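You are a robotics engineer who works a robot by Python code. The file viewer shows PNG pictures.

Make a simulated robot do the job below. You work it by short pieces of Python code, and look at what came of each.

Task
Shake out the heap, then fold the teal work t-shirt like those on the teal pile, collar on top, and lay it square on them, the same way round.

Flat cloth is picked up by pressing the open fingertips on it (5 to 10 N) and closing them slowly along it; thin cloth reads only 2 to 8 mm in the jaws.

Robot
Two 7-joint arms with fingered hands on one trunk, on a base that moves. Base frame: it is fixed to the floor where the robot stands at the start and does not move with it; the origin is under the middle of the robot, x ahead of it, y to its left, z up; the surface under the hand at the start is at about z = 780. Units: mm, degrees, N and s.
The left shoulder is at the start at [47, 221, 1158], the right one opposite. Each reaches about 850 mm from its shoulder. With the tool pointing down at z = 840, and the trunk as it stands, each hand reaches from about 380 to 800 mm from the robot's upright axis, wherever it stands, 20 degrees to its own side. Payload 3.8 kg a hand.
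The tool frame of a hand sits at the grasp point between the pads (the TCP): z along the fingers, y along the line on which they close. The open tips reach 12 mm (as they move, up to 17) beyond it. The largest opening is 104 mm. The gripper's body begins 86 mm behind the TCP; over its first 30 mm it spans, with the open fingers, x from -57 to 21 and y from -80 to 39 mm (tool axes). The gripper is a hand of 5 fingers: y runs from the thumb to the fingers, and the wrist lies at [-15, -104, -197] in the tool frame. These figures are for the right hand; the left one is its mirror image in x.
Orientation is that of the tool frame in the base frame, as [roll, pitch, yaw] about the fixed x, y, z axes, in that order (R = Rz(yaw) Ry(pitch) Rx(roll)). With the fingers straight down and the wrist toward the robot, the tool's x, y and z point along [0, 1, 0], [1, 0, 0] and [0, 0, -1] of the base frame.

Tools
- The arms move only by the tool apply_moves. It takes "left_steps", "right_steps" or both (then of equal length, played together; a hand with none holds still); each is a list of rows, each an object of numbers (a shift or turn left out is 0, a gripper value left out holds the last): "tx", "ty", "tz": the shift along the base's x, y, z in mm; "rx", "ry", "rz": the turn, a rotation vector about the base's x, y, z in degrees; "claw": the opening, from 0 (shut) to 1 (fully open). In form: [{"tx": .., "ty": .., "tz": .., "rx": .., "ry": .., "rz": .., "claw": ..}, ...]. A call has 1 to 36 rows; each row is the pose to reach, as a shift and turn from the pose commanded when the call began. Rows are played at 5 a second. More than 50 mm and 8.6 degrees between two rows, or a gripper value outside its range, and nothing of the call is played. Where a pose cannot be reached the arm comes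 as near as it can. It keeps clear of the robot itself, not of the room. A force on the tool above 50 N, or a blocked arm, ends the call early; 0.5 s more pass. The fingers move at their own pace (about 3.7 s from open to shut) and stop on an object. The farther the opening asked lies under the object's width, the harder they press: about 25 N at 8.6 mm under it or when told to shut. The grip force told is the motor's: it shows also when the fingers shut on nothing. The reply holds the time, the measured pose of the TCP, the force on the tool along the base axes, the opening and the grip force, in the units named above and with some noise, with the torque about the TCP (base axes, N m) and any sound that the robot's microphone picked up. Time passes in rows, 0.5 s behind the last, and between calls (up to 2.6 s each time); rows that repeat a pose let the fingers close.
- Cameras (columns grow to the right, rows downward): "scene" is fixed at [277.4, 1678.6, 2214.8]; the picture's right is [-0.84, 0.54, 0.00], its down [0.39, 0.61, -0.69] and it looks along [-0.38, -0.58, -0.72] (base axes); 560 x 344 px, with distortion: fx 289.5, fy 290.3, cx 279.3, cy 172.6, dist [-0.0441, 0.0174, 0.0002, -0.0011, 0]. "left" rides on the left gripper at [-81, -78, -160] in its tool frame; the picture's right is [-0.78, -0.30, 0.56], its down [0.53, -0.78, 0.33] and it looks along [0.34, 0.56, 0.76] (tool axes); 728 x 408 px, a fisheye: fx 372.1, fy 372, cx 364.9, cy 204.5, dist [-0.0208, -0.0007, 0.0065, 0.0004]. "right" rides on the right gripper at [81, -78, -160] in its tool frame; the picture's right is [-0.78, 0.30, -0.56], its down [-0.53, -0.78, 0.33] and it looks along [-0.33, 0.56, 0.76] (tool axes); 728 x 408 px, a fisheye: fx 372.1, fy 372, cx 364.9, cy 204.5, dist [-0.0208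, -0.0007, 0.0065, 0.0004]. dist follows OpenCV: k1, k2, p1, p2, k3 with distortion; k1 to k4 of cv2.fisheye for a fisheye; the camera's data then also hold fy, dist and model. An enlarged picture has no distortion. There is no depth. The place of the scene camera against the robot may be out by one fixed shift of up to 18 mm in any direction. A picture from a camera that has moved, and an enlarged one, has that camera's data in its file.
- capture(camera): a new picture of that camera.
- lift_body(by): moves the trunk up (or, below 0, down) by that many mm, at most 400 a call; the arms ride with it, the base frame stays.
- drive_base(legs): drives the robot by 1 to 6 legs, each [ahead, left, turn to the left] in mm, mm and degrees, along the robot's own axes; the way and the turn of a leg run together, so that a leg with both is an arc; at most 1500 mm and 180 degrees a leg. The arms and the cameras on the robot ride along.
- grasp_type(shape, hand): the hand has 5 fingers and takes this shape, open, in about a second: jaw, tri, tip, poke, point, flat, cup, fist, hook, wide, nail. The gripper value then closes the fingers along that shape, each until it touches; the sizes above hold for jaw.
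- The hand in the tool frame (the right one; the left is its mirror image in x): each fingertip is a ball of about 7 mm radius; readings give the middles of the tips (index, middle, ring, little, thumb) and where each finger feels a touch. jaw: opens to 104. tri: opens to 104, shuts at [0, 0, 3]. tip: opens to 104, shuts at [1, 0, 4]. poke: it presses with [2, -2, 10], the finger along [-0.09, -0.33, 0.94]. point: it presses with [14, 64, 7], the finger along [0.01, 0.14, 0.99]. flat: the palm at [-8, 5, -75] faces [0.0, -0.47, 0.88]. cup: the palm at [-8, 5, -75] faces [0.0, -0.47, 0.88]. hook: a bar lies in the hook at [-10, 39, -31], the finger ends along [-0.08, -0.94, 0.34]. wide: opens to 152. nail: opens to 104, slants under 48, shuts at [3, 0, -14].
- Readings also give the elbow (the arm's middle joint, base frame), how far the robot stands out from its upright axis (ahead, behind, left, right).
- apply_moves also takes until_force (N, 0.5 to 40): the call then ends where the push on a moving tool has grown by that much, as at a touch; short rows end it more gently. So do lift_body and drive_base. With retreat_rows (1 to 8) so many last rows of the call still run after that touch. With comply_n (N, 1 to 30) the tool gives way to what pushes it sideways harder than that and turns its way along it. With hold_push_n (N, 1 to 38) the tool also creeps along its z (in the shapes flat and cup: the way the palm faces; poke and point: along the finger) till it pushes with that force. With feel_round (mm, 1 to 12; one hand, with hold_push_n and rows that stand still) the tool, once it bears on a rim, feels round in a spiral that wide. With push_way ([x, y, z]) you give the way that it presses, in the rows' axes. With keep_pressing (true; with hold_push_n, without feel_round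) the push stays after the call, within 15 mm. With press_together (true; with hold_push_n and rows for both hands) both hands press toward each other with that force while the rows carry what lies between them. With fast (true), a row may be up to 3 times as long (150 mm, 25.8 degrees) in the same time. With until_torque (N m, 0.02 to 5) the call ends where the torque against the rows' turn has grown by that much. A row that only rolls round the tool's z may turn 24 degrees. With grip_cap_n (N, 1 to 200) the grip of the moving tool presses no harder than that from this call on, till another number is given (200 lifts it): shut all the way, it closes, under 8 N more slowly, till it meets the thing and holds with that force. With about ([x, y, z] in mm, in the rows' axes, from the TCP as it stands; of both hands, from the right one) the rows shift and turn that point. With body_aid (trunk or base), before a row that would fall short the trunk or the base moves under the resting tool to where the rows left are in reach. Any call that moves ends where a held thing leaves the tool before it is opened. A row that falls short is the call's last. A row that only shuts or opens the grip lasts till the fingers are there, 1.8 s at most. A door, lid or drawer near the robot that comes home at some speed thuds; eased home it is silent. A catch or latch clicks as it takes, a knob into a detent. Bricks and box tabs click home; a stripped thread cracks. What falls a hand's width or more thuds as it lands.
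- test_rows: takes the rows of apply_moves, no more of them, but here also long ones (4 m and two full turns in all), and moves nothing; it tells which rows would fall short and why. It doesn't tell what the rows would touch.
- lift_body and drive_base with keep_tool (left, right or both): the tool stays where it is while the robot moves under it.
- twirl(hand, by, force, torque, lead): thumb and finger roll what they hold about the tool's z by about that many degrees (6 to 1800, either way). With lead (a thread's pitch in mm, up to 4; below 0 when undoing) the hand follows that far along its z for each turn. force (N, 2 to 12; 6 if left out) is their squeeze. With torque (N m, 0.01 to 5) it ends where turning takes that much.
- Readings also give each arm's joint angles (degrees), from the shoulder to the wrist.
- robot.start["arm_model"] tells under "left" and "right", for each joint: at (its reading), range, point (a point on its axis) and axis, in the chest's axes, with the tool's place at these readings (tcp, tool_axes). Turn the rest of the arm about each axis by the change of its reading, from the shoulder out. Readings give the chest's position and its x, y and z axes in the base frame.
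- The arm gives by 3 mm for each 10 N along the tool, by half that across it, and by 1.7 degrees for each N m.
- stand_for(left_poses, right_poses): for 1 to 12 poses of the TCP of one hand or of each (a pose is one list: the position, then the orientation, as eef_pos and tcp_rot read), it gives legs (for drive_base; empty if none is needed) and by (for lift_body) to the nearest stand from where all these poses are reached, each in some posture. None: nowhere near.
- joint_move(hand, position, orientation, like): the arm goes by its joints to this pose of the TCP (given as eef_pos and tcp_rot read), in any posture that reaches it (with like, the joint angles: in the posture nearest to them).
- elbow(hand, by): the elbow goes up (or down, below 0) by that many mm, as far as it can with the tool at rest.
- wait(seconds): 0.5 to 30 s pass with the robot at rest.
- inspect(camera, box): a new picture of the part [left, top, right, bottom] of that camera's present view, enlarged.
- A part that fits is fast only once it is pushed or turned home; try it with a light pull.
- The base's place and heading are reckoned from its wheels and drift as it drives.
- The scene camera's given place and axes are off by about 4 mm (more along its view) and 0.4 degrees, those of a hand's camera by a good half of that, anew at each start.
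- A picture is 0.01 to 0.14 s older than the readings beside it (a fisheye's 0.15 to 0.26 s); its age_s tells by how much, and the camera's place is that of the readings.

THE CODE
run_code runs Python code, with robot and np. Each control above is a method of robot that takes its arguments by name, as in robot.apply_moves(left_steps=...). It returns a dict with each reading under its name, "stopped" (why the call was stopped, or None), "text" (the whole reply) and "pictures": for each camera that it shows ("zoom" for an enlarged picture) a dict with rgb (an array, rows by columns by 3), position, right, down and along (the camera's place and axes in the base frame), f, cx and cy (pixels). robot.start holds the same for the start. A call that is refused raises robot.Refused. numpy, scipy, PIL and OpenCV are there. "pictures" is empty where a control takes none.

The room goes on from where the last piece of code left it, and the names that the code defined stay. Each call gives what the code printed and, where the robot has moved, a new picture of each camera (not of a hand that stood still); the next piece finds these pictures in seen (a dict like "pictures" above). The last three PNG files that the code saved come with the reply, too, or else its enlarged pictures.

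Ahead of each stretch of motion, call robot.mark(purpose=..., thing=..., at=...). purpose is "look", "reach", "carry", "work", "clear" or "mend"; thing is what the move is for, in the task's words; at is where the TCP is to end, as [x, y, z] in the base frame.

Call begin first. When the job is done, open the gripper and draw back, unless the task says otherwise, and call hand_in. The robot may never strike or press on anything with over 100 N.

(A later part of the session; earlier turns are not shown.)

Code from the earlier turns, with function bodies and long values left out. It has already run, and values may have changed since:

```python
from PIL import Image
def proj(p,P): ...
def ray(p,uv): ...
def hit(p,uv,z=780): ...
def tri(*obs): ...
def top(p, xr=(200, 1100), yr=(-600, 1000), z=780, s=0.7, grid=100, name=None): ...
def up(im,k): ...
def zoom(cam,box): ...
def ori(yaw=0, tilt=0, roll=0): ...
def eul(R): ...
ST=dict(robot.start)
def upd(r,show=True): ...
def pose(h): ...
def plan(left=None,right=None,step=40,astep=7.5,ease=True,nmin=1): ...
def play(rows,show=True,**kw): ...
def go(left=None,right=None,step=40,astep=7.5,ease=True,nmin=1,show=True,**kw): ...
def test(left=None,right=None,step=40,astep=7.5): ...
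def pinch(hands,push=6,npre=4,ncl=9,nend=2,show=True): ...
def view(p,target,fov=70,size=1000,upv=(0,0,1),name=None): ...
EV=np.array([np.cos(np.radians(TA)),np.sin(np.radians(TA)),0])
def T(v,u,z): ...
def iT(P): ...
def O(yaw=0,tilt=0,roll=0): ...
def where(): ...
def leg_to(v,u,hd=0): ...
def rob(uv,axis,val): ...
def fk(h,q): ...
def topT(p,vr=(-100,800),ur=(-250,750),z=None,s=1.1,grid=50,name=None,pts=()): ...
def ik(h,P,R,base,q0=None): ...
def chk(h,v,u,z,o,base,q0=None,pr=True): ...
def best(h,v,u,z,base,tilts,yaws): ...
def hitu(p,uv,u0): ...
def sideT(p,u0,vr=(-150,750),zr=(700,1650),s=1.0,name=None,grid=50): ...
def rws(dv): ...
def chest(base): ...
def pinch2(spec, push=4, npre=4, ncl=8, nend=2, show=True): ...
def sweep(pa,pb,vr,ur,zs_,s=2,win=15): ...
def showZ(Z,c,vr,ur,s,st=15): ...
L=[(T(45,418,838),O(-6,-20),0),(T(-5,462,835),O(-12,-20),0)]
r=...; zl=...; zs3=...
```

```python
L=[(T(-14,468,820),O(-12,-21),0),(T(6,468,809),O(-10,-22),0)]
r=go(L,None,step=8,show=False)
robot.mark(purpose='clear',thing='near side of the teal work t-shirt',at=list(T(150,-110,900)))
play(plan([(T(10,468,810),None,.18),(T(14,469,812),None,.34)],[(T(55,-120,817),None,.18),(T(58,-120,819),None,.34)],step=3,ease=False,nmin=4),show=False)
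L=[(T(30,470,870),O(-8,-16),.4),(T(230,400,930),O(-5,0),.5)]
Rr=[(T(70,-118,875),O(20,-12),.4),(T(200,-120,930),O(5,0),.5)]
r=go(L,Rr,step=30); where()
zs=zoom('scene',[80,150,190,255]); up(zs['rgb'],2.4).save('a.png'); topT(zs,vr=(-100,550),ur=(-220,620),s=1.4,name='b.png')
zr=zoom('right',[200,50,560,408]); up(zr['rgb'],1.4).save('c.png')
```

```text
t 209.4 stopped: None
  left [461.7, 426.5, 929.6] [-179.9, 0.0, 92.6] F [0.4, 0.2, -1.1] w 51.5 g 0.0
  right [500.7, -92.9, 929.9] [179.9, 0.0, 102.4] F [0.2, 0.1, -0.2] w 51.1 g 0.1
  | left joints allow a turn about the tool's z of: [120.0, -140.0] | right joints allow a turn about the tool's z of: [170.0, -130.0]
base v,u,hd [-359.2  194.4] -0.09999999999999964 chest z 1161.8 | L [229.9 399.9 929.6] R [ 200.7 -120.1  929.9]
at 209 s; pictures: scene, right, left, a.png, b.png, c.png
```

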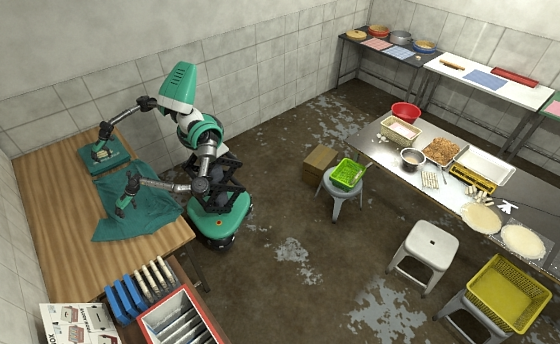

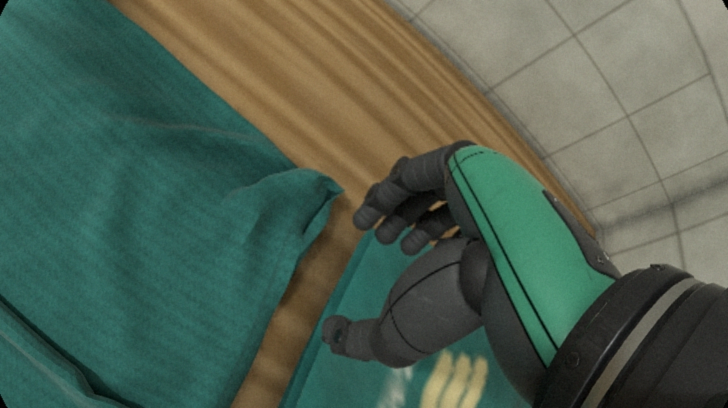

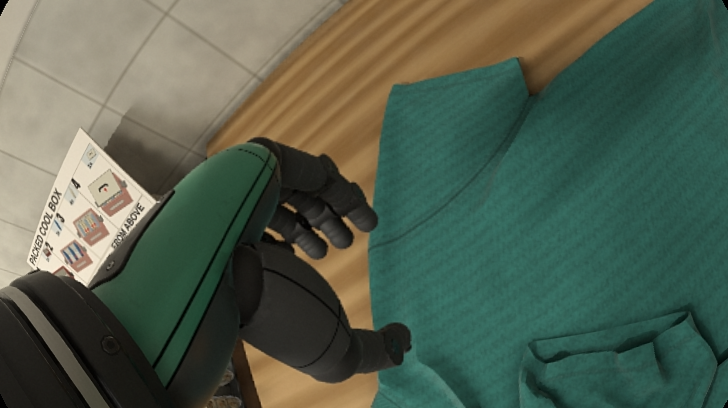

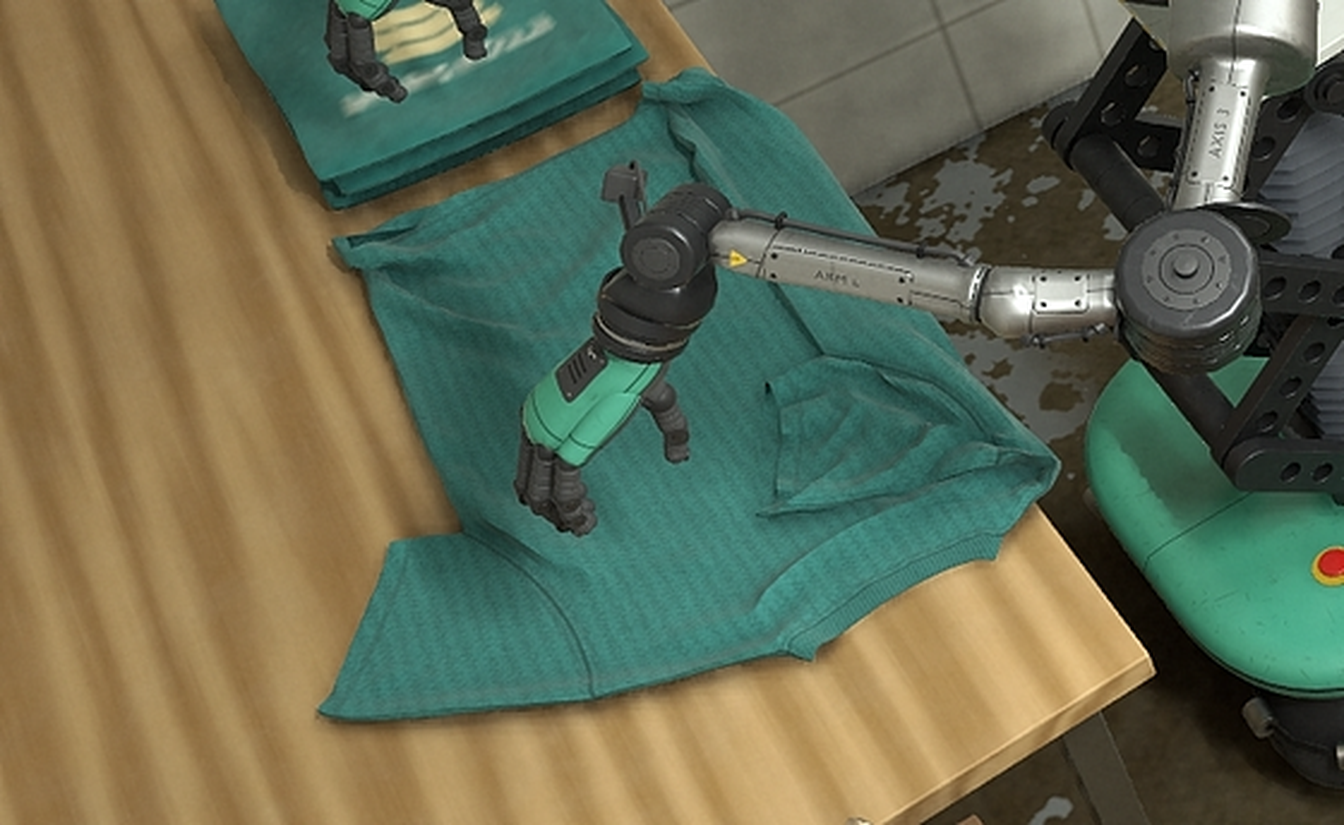

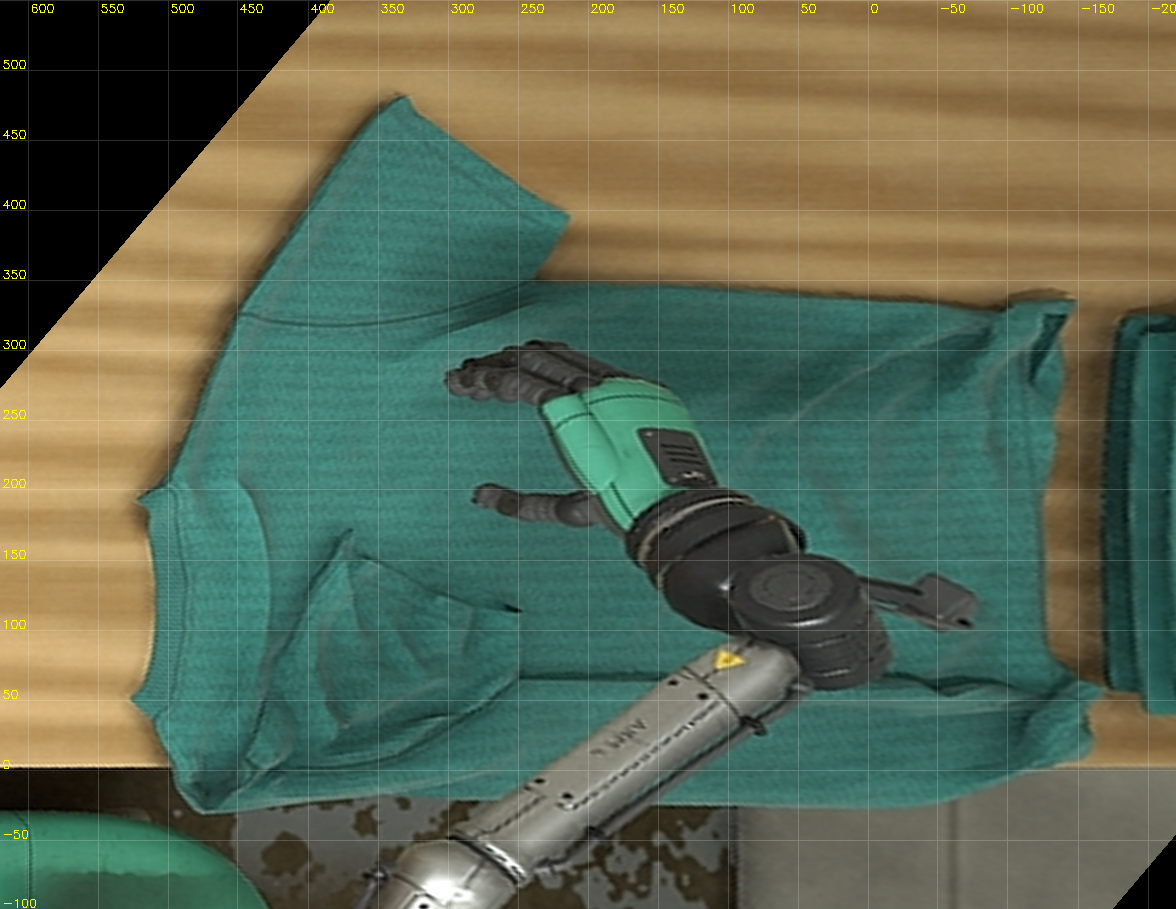

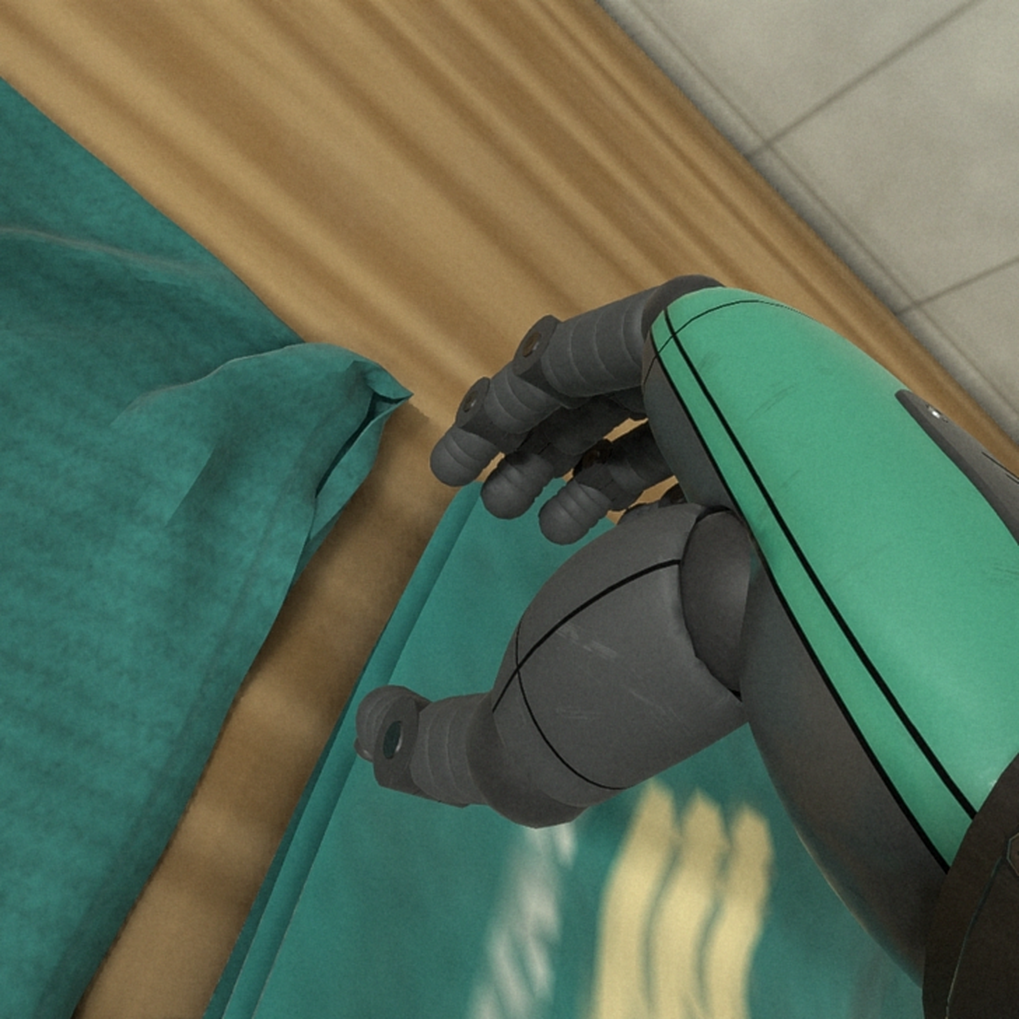

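```python
robot.mark(purpose='reach',thing='far sleeve end and far hem corner of the teal work t-shirt',at=list(T(462,335,800)))
upd(robot.drive_base(legs=[leg_to(-250,150,0)]),show=False); where()
zrA=zoom('right',[150,150,480,408]); zlA=zoom('left',[280,50,600,330])
r=go([(T(460,338,855),O(-20,0),.5)],[(T(330,-120,875),O(28,0),.45)],step=30); where()
zr=zoom('right',[200,150,480,408]); zl=zoom('left',[280,150,540,408])
up(zr['rgb'],1.4).save('a.png')
Image.fromarray(np.hstack([topT(zl,vr=(380,540),ur=(250,420),z=787,s=4,grid=20),topT(zr,vr=(240,400),ur=(-200,-30),z=805,s=4,grid=20)])).save('b.png')
vr=(260,360);ur=(-170,-50)
Z,c=sweep(zrA,zr,vr,ur,np.arange(776,850,1.5)); showZ(Z,c,vr,ur,2,8)
```

```text
base v,u,hd [-246.7  151.4] 0.20000000000000018 chest z 1161.7 | L [342.1 356.5 929.4] R [ 313.9 -163.6  928.9]
t 213.3 stopped: None
  left [696.6, 395.6, 855.4] [-179.9, 0.1, 77.5] F [0.3, 0.1, -0.9] w 51.9 g 0.1
  right [627.9, -75.7, 875.7] [-179.9, 0.0, 125.5] F [0.2, 0.1, 0.0] w 46.8 g 0.0
  | left joints allow a turn about the tool's z of: [30.0, -80.0] | right joints allow a turn about the tool's z of: [180.0, -100.0]
base v,u,hd [-246.8  151.4] 0.20000000000000018 chest z 1161.6 | L [458.7 338.6 855.4] R [ 329.1 -119.7  875.7]
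      -54  -62  -70  -78  -86  -94 -102 -110 -118 -126 -134 -142 -150 -158 -166
 356   -4   -6   -6   -6   -4   -3    4    6    6   -1   -4   -6    .    .    .
 348   -6   -6   -6    3    4    7   10   12    9    1   -1   -6    .    .    .
 340   -3   -4   -3   21   19   18   18   18   12    .    .   -4    .    .    .
 332    0    1    4    .    .    .    .    9    .    .    .   -1    .    .    .
 324    .    9    .    .    .    .    .    .    .    .    .    7   -6   -6    .
 316   21    .    .   36   33    .    .    .    .    .   -6   -6   -6   33   -6
 308   30    .    .   46   45    .    .    .    .    .    .   -6   -6    0   -3
 300    .    .   54   55    .    .    .    .    .    .    .   -6   -6   15    9
 292    .   49   54   64    .    .    .    .    .    .    .   -6    .   13    7
 284    .   66   58    .    .    .    .    .    .    .    .   -6   -6   12    6
 276   60   67    .    .    .    .    .    .    .    .    .   -6   -6    .    6
 268   67    .    .    .    .    .    .    .    .    .    .   -6   -6   12    6
at 213 s; pictures: scene, right, left, a.png, b.png
```

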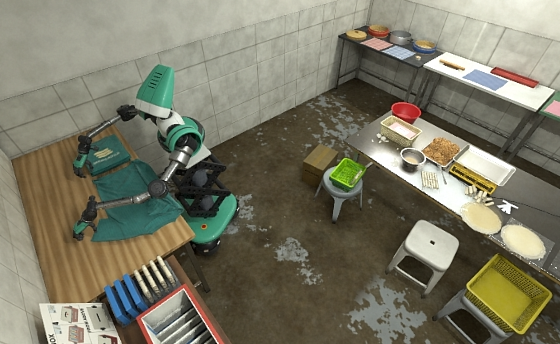

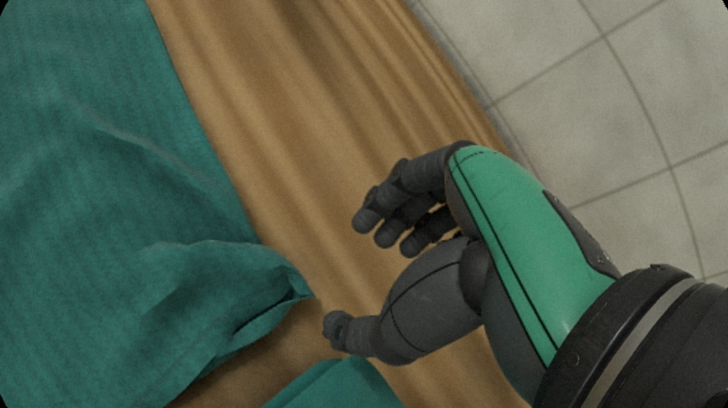

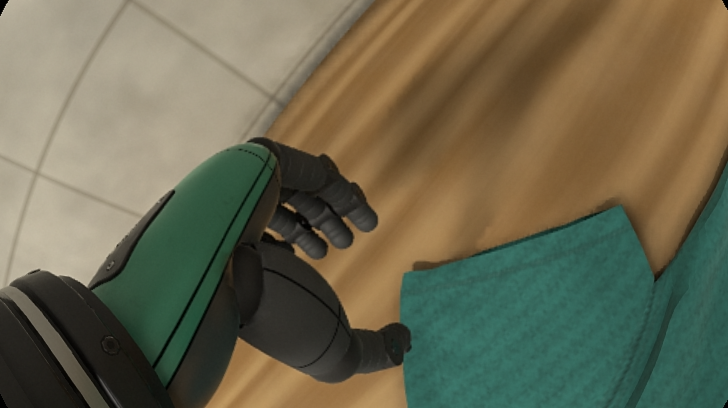

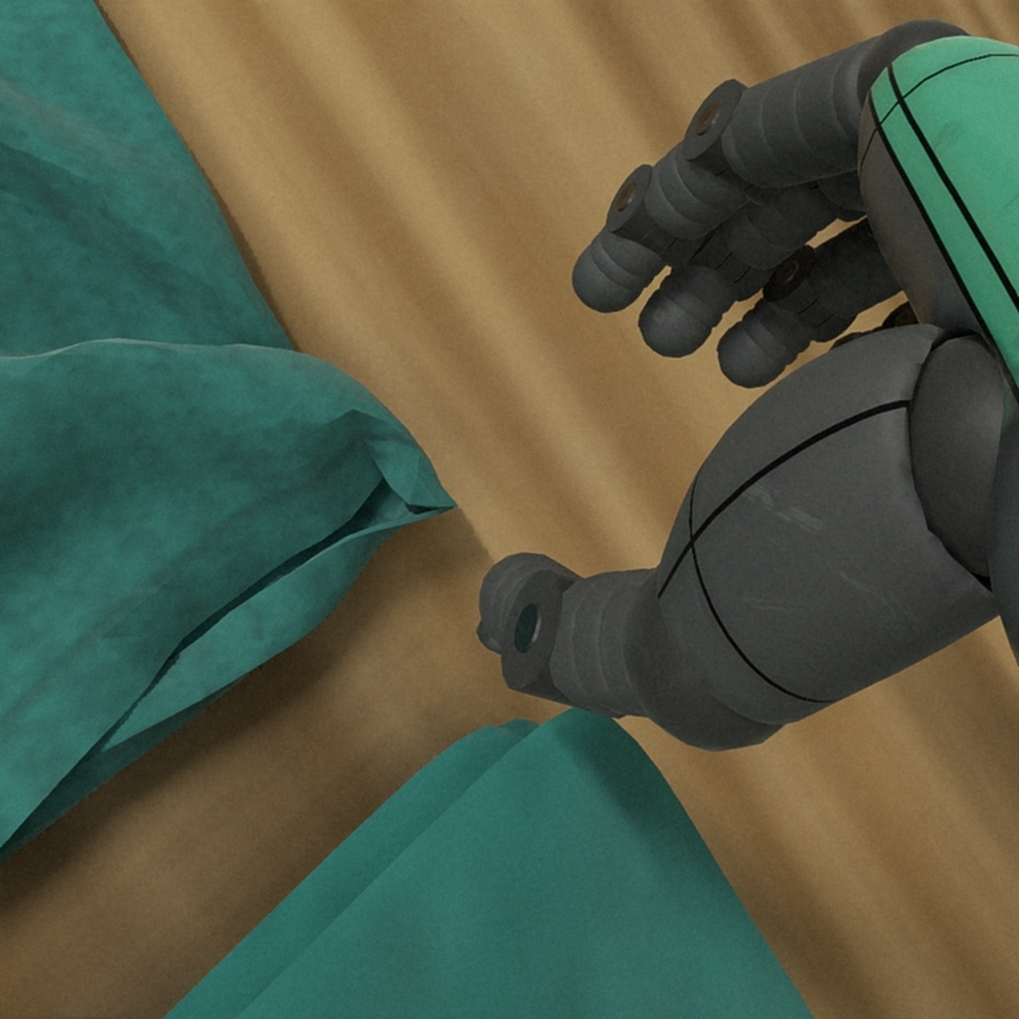

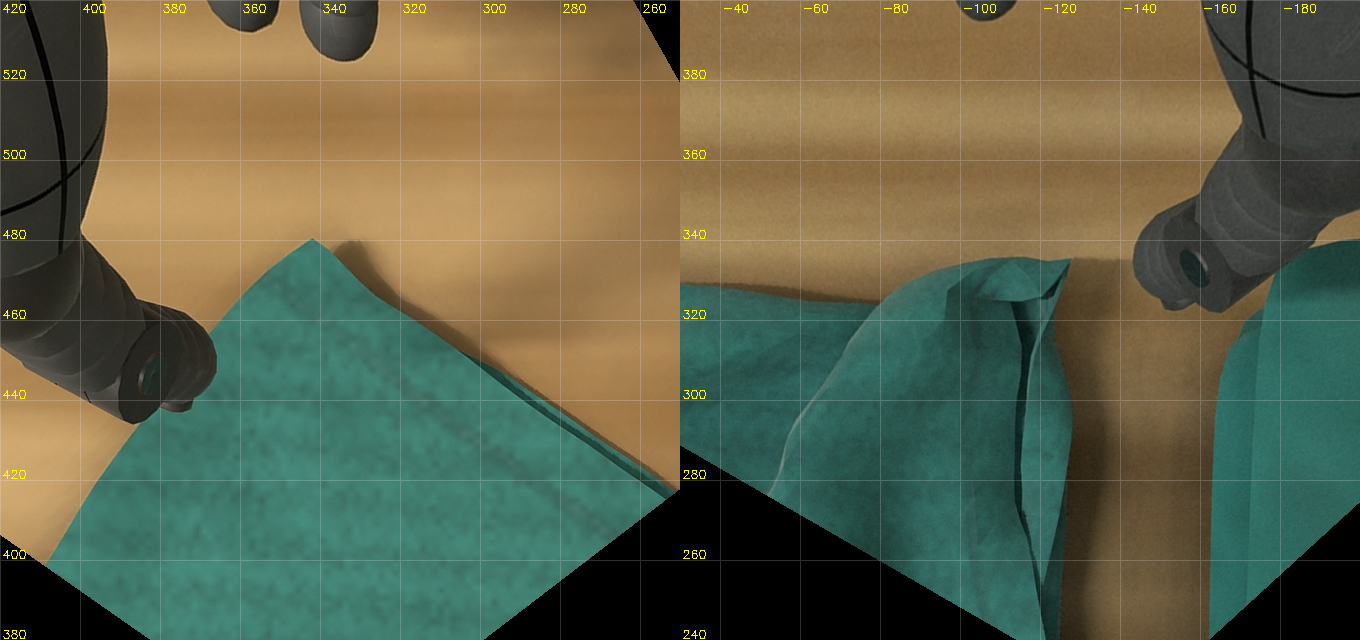

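```python
where()
ps=robot.capture(camera='scene')['pictures']['scene']
pl=robot.capture(camera='left')['pictures']['left']
pr=robot.capture(camera='right')['pictures']['right']
z=zoom('scene',[60,110,200,260])
up(z['rgb'],1).save('a.png')
up(pl['rgb'],1).save('b.png')
up(pr['rgb'],1).save('c.png')
```

```text
base v,u,hd [-246.8  151.4] 0.20000000000000018 chest z 1161.6 | L [458.7 338.6 855.4] R [ 329.1 -119.7  875.7]
at 213 s; pictures: a.png, b.png, c.png
```

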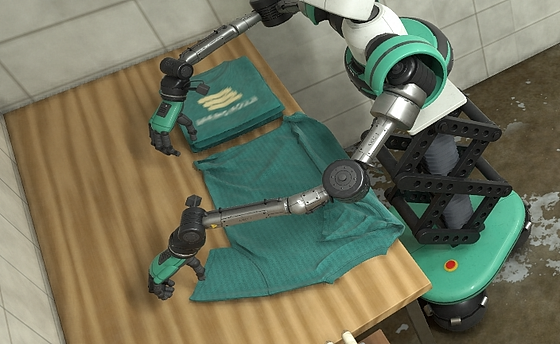

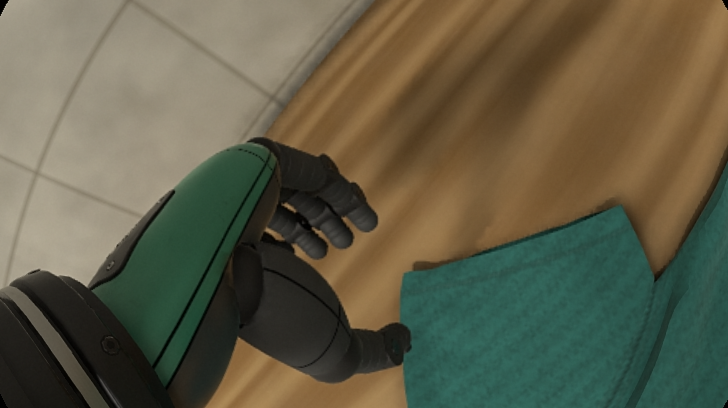

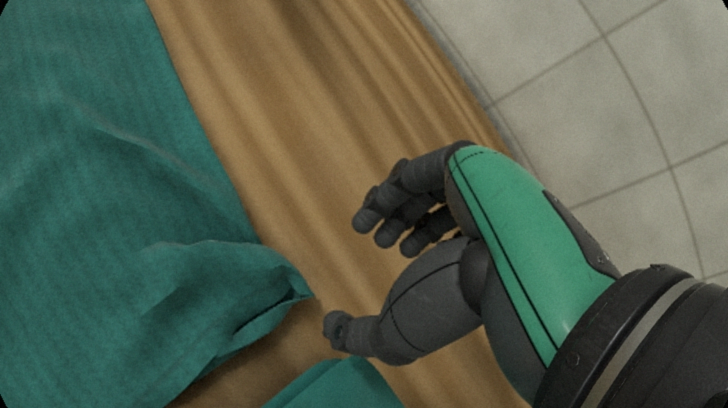

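```python
z=zoom('scene',[72,128,190,255])
topT(z,(-100,600),(-600,650),s=.9,name='a.png')
topT([pl,pr],(100,600),(-250,550),s=1.3,name='b.png')
zr=zoom('right',[100,180,420,408]); up(zr['rgb'],1).save('c.png')
print(ST['text'] if 'text' in ST else ST.keys())
```

```text
time_s: 213.3
left_eef_pos: [696.6, 395.6, 855.4]
left_tcp_rot: [-179.9, 0.1, 77.5]
left_wrist_force: [0.3, 0.1, -0.9]
left_ft_torque: [-0.06, -0.02, -0.02]
left_width: 51.9
left_grip_force: 0.1
left_shape: jaw
left_fingertips: [[-7.0, 32.7, 3.7], [12.5, 33.0, 4.4], [27.6, 33.7, -0.1], [42.4, 35.2, -11.8], [1.5, -33.3, 2.8]]
left_joint angles: [70.8, 26.7, -55.2, 55.7, 57.8, -56.4, 0.8]
left_elbow: [272.0, 483.0, 1050.0]
right_eef_pos: [627.9, -75.7, 875.7]
right_tcp_rot: [-179.9, 0.0, 125.5]
right_wrist_force: [0.2, 0.1, 0.0]
right_ft_torque: [-0.01, 0.01, 0.0]
right_width: 46.8
right_grip_force: 0.0
right_shape: jaw
right_fingertips: [[6.2, 30.6, 3.5], [-10.5, 28.7, 4.2], [-28.1, 31.8, -0.6], [-43.0, 34.0, -12.6], [-0.3, -31.2, 3.1]]
right_joint angles: [60.2, 60.5, -55.7, 94.5, 72.4, -55.2, 0.5]
right_elbow: [268.9, -318.2, 1070.1]
left joints allow a turn about the tool's z of: [30.0, -80.0]
right joints allow a turn about the tool's z of: [180.0, -100.0]
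trunk travel left (down, up): [-234.0, 222.0]
robot x, y, heading: [21.5, 117.9, 7.7]
stands out: [770.0, 360.0, 410.0, 540.0]
chest position: [28.8, 117.1, 1161.6]
chest axes: [[0.9828, 0.1308, -0.1303], [-0.1319, 0.9913, 0.0], [0.1291, 0.0172, 0.9915]]
at 213 s; pictures: a.png, b.png, c.png
```

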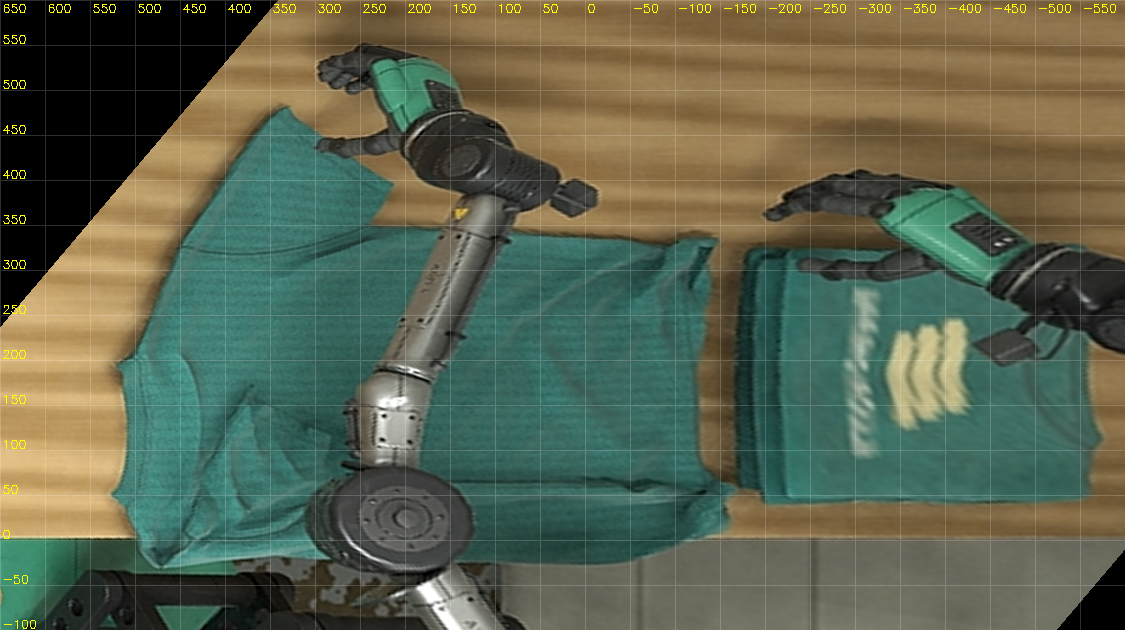

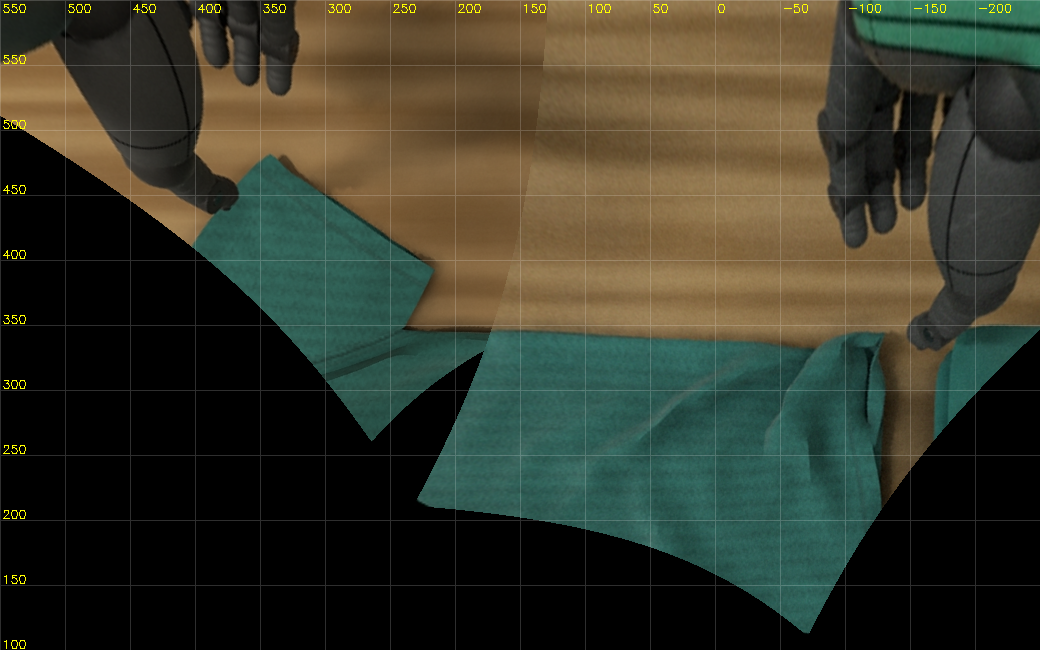

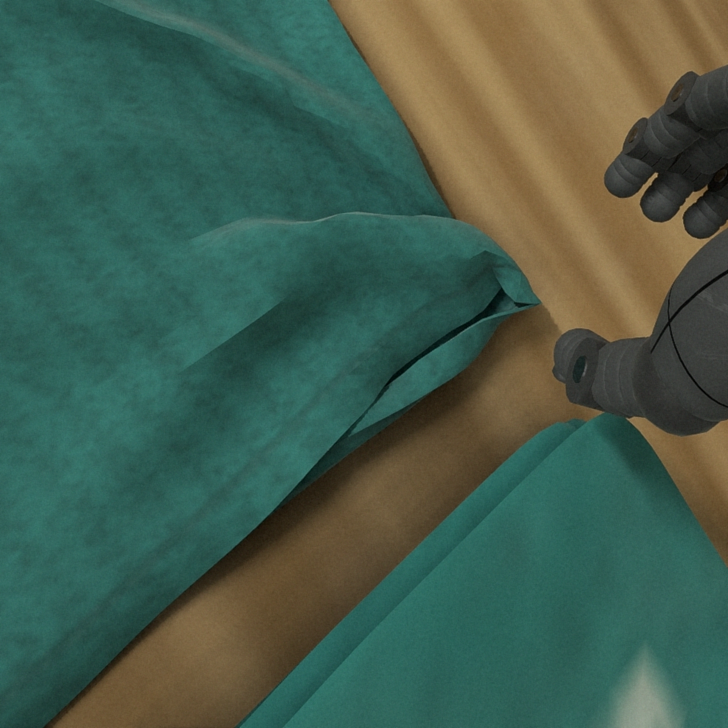

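```python
robot.mark(purpose='reach',thing='far sleeve tip and far hem corner of the t-shirt',at=list(T(460,338,796)))
go([(T(460,338,800),O(-20,0),.5)],[(T(324,-103,803),O(28,0),.45)],step=25)
r=pinch(['left','right'],push=6)
where()
pl=robot.capture(camera='left')['pictures']['left']
pr=robot.capture(camera='right')['pictures']['right']
up(zoom('left',[250,130,560,408])['rgb'],1).save('a.png')
up(zoom('right',[170,130,480,408])['rgb'],1).save('b.png')
```

```text
t 215.4 stopped: None
  left [698.4, 394.6, 799.5] [-179.9, 0.0, 77.6] F [0.1, 0.4, -1.1] w 51.9 g 0.1
  right [620.9, -59.9, 803.2] [-180.0, 0.0, 125.4] F [0.0, 0.3, 0.0] w 46.8 g 0.0
  | left joints allow a turn about the tool's z of: [20.0, -70.0] | right joints allow a turn about the tool's z of: [170.0, -90.0]
t 221.6 stopped: None
  left [698.3, 394.9, 794.8] [179.5, 0.1, 77.6] F [0.6, 1.4, 6.6] w 6.2 g 24.9
  right [621.6, -60.4, 793.2] [179.7, 0.0, 125.3] F [0.5, -1.2, 6.2] w 7.0 g 25.7
  | left joints allow a turn about the tool's z of: [20.0, -70.0] | right joints allow a turn about the tool's z of: [170.0, -90.0]
base v,u,hd [-246.7  151.4] 0.20000000000000018 chest z 1161.8 | L [460.3 337.7 794.8] R [ 324.8 -103.7  793.2]
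at 222 s; pictures: scene, right, left, a.png, b.png
```

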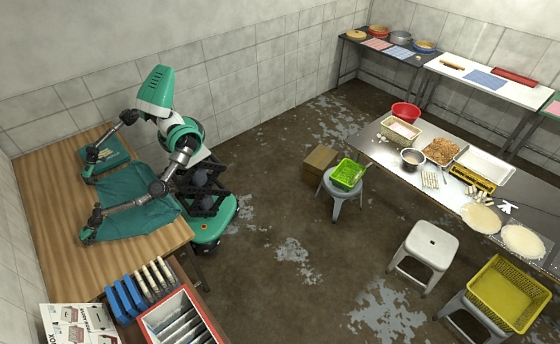

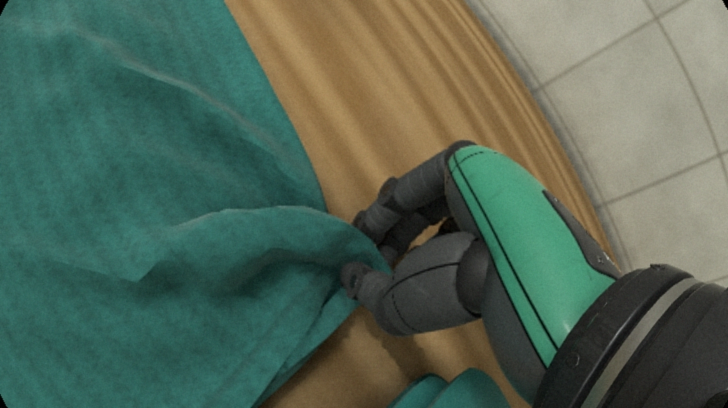

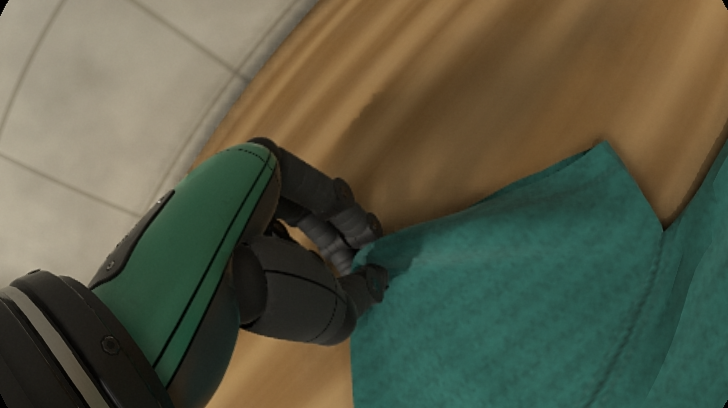

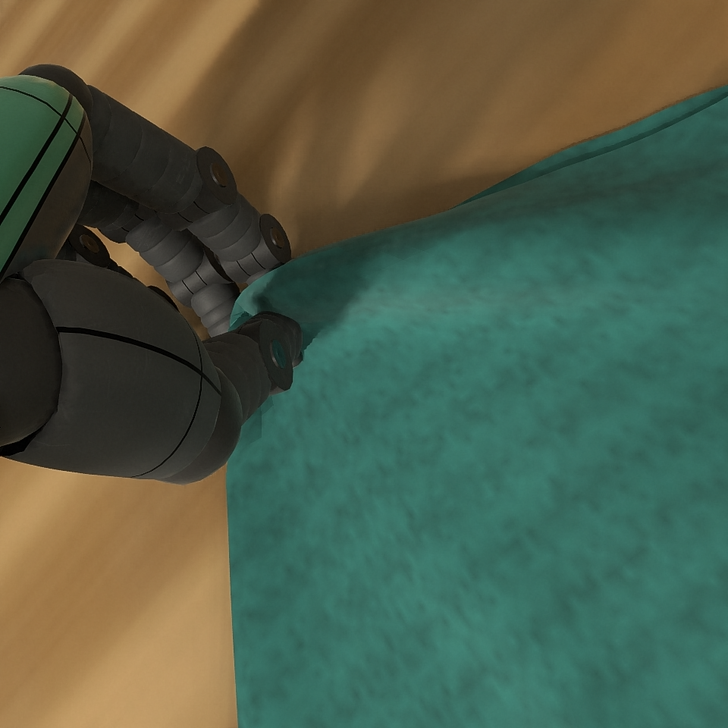

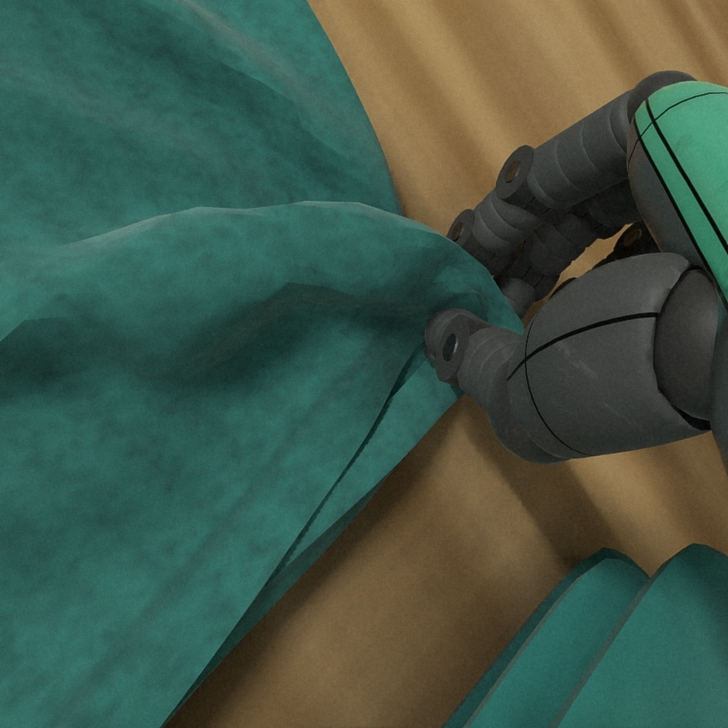

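```python
Lw=[(T(478,350,806),O(-14,8),None),(T(538,363,812),O(-5,28),None)]
Rw=[(T(343,-92,806),O(24,5),None),(T(404,-79,812),O(15,18),None)]
r=test(Lw,Rw,step=14)
```

```text
8 rows: every row is in reach
left fingertips at the last pose, as now bent (base frame): [[783.0, 423.0, 808.0], [781.0, 441.0, 808.0], [776.0, 458.0, 809.0], [771.0, 473.0, 820.0], [771.0, 429.0, 806.0]]
right fingertips at the last pose, as now bent (base frame): [[704.0, -14.0, 808.0], [710.0, -31.0, 808.0], [712.0, -49.0, 810.0], [717.0, -63.0, 822.0], [693.0, -24.0, 807.0]]
at 222 s; pictures: scene
```

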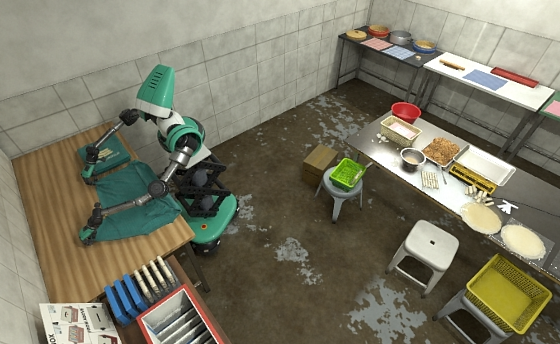

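```python
robot.mark(purpose='work',thing='t-shirt: draw it fully onto the table by its far side',at=list(T(538,363,812)))
go(Lw,Rw,step=14)
where()
z=zoom('scene',[66,128,184,262])
topT(z,(-100,650),(-300,650),s=1.1,name='a.png')
up(z['rgb'],2).save('b.png')
```

```text
t 224.0 stopped: None
  left [771.6, 430.0, 807.0] [152.5, -0.3, 92.4] F [-0.1, 0.0, -0.8] w 2.0 g 25.2
  right [697.0, -25.2, 808.2] [162.1, -0.1, 112.7] F [-0.2, 0.0, -0.2] w 2.3 g 25.0
  | left joints allow a turn about the tool's z of: [0.0, -60.0] | right joints allow a turn about the tool's z of: [150.0, -10.0]
base v,u,hd [-246.8  151.4] 0.20000000000000018 chest z 1161.9 | L [537.6 362.9 807. ] R [404.2 -78.6 808.2]
at 224 s; pictures: scene, right, left, a.png, b.png
```

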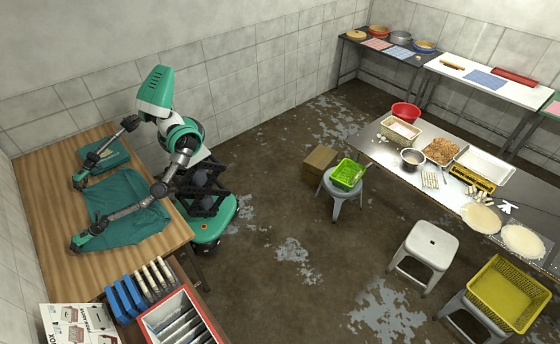

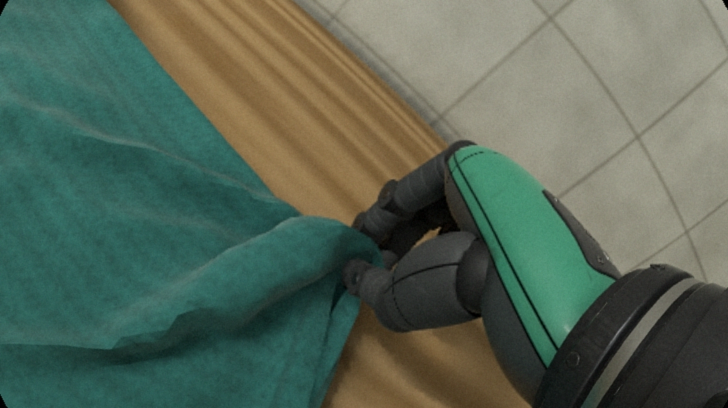

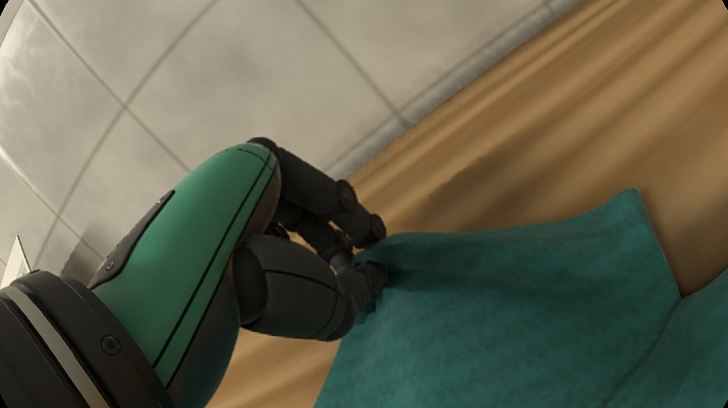

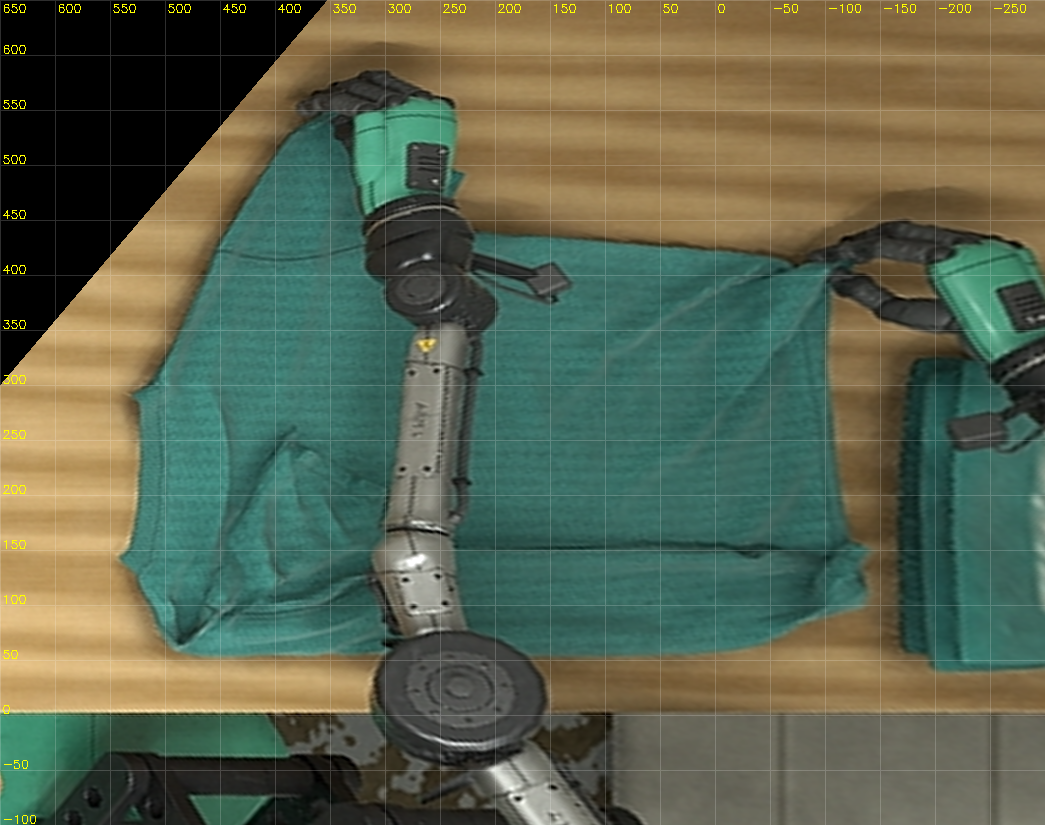

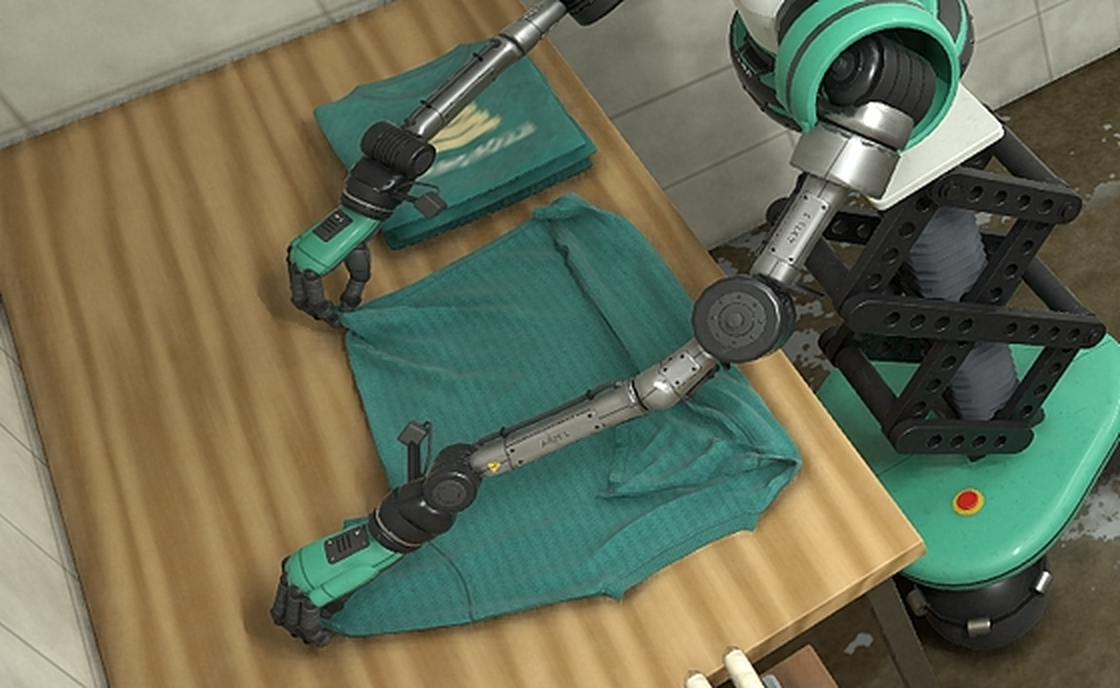

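```python
Lw=[(T(500,367,880),O(-6,24),None),(T(425,372,938),O(-8,20),None),(T(340,376,956),O(-10,20),None),(T(250,379,925),O(-12,24),None),(T(178,380,870),O(-14,27),None),(T(143,380,834),O(-15,28),None)]
Rw=[(T(390,-78,830),O(14,18),None),(T(360,-77,850),O(12,18),None),(T(325,-76,860),O(10,20),None),(T(292,-75,852),O(8,24),None),(T(265,-74,836),O(6,28),None),(T(250,-74,818),O(5,30),None)]
r=test(Lw,Rw,step=26)
```

```text
21 rows: every row is in reach
left fingertips at the last pose, as now bent (base frame): [[387.0, 385.0, 834.0], [389.0, 406.0, 835.0], [385.0, 423.0, 835.0], [383.0, 437.0, 846.0], [378.0, 395.0, 833.0]]
right fingertips at the last pose, as now bent (base frame): [[553.0, -31.0, 820.0], [553.0, -50.0, 819.0], [551.0, -67.0, 819.0], [551.0, -83.0, 831.0], [541.0, -40.0, 816.0]]
at 224 s; pictures: scene
```

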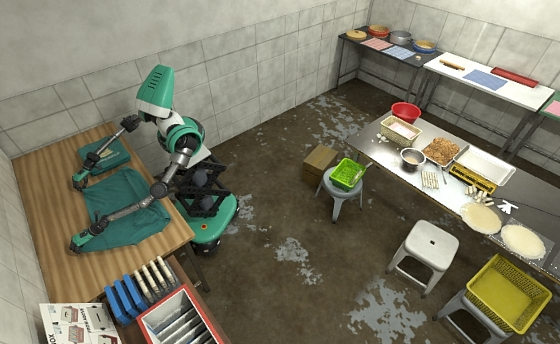

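```python
robot.mark(purpose='work',thing='t-shirt: fold the far side and sleeve over the back',at=list(T(143,380,834)))
go(Lw[:5],Rw[:5],step=26)
where()
z=zoom('scene',[66,128,184,262])
topT(z,(-100,650),(-300,650),s=1.1,name='a.png')
up(z['rgb'],2).save('b.png')
```

```text
t 228.7 stopped: None
  left [413.2, 400.3, 869.2] [152.8, 0.2, 83.5] F [0.6, 0.0, -1.0] w 2.0 g 25.3
  right [557.9, -38.4, 836.0] [152.2, 0.3, 103.4] F [0.0, 0.1, -0.2] w 2.3 g 24.8
  | left joints allow a turn about the tool's z of: [310.0, -90.0] | right joints allow a turn about the tool's z of: [130.0, -30.0]
base v,u,hd [-246.8  151.4] 0.20000000000000018 chest z 1161.8 | L [178.4 380.3 869.2] R [264.6 -73.6 836. ]
at 229 s; pictures: scene, right, left, a.png, b.png
```

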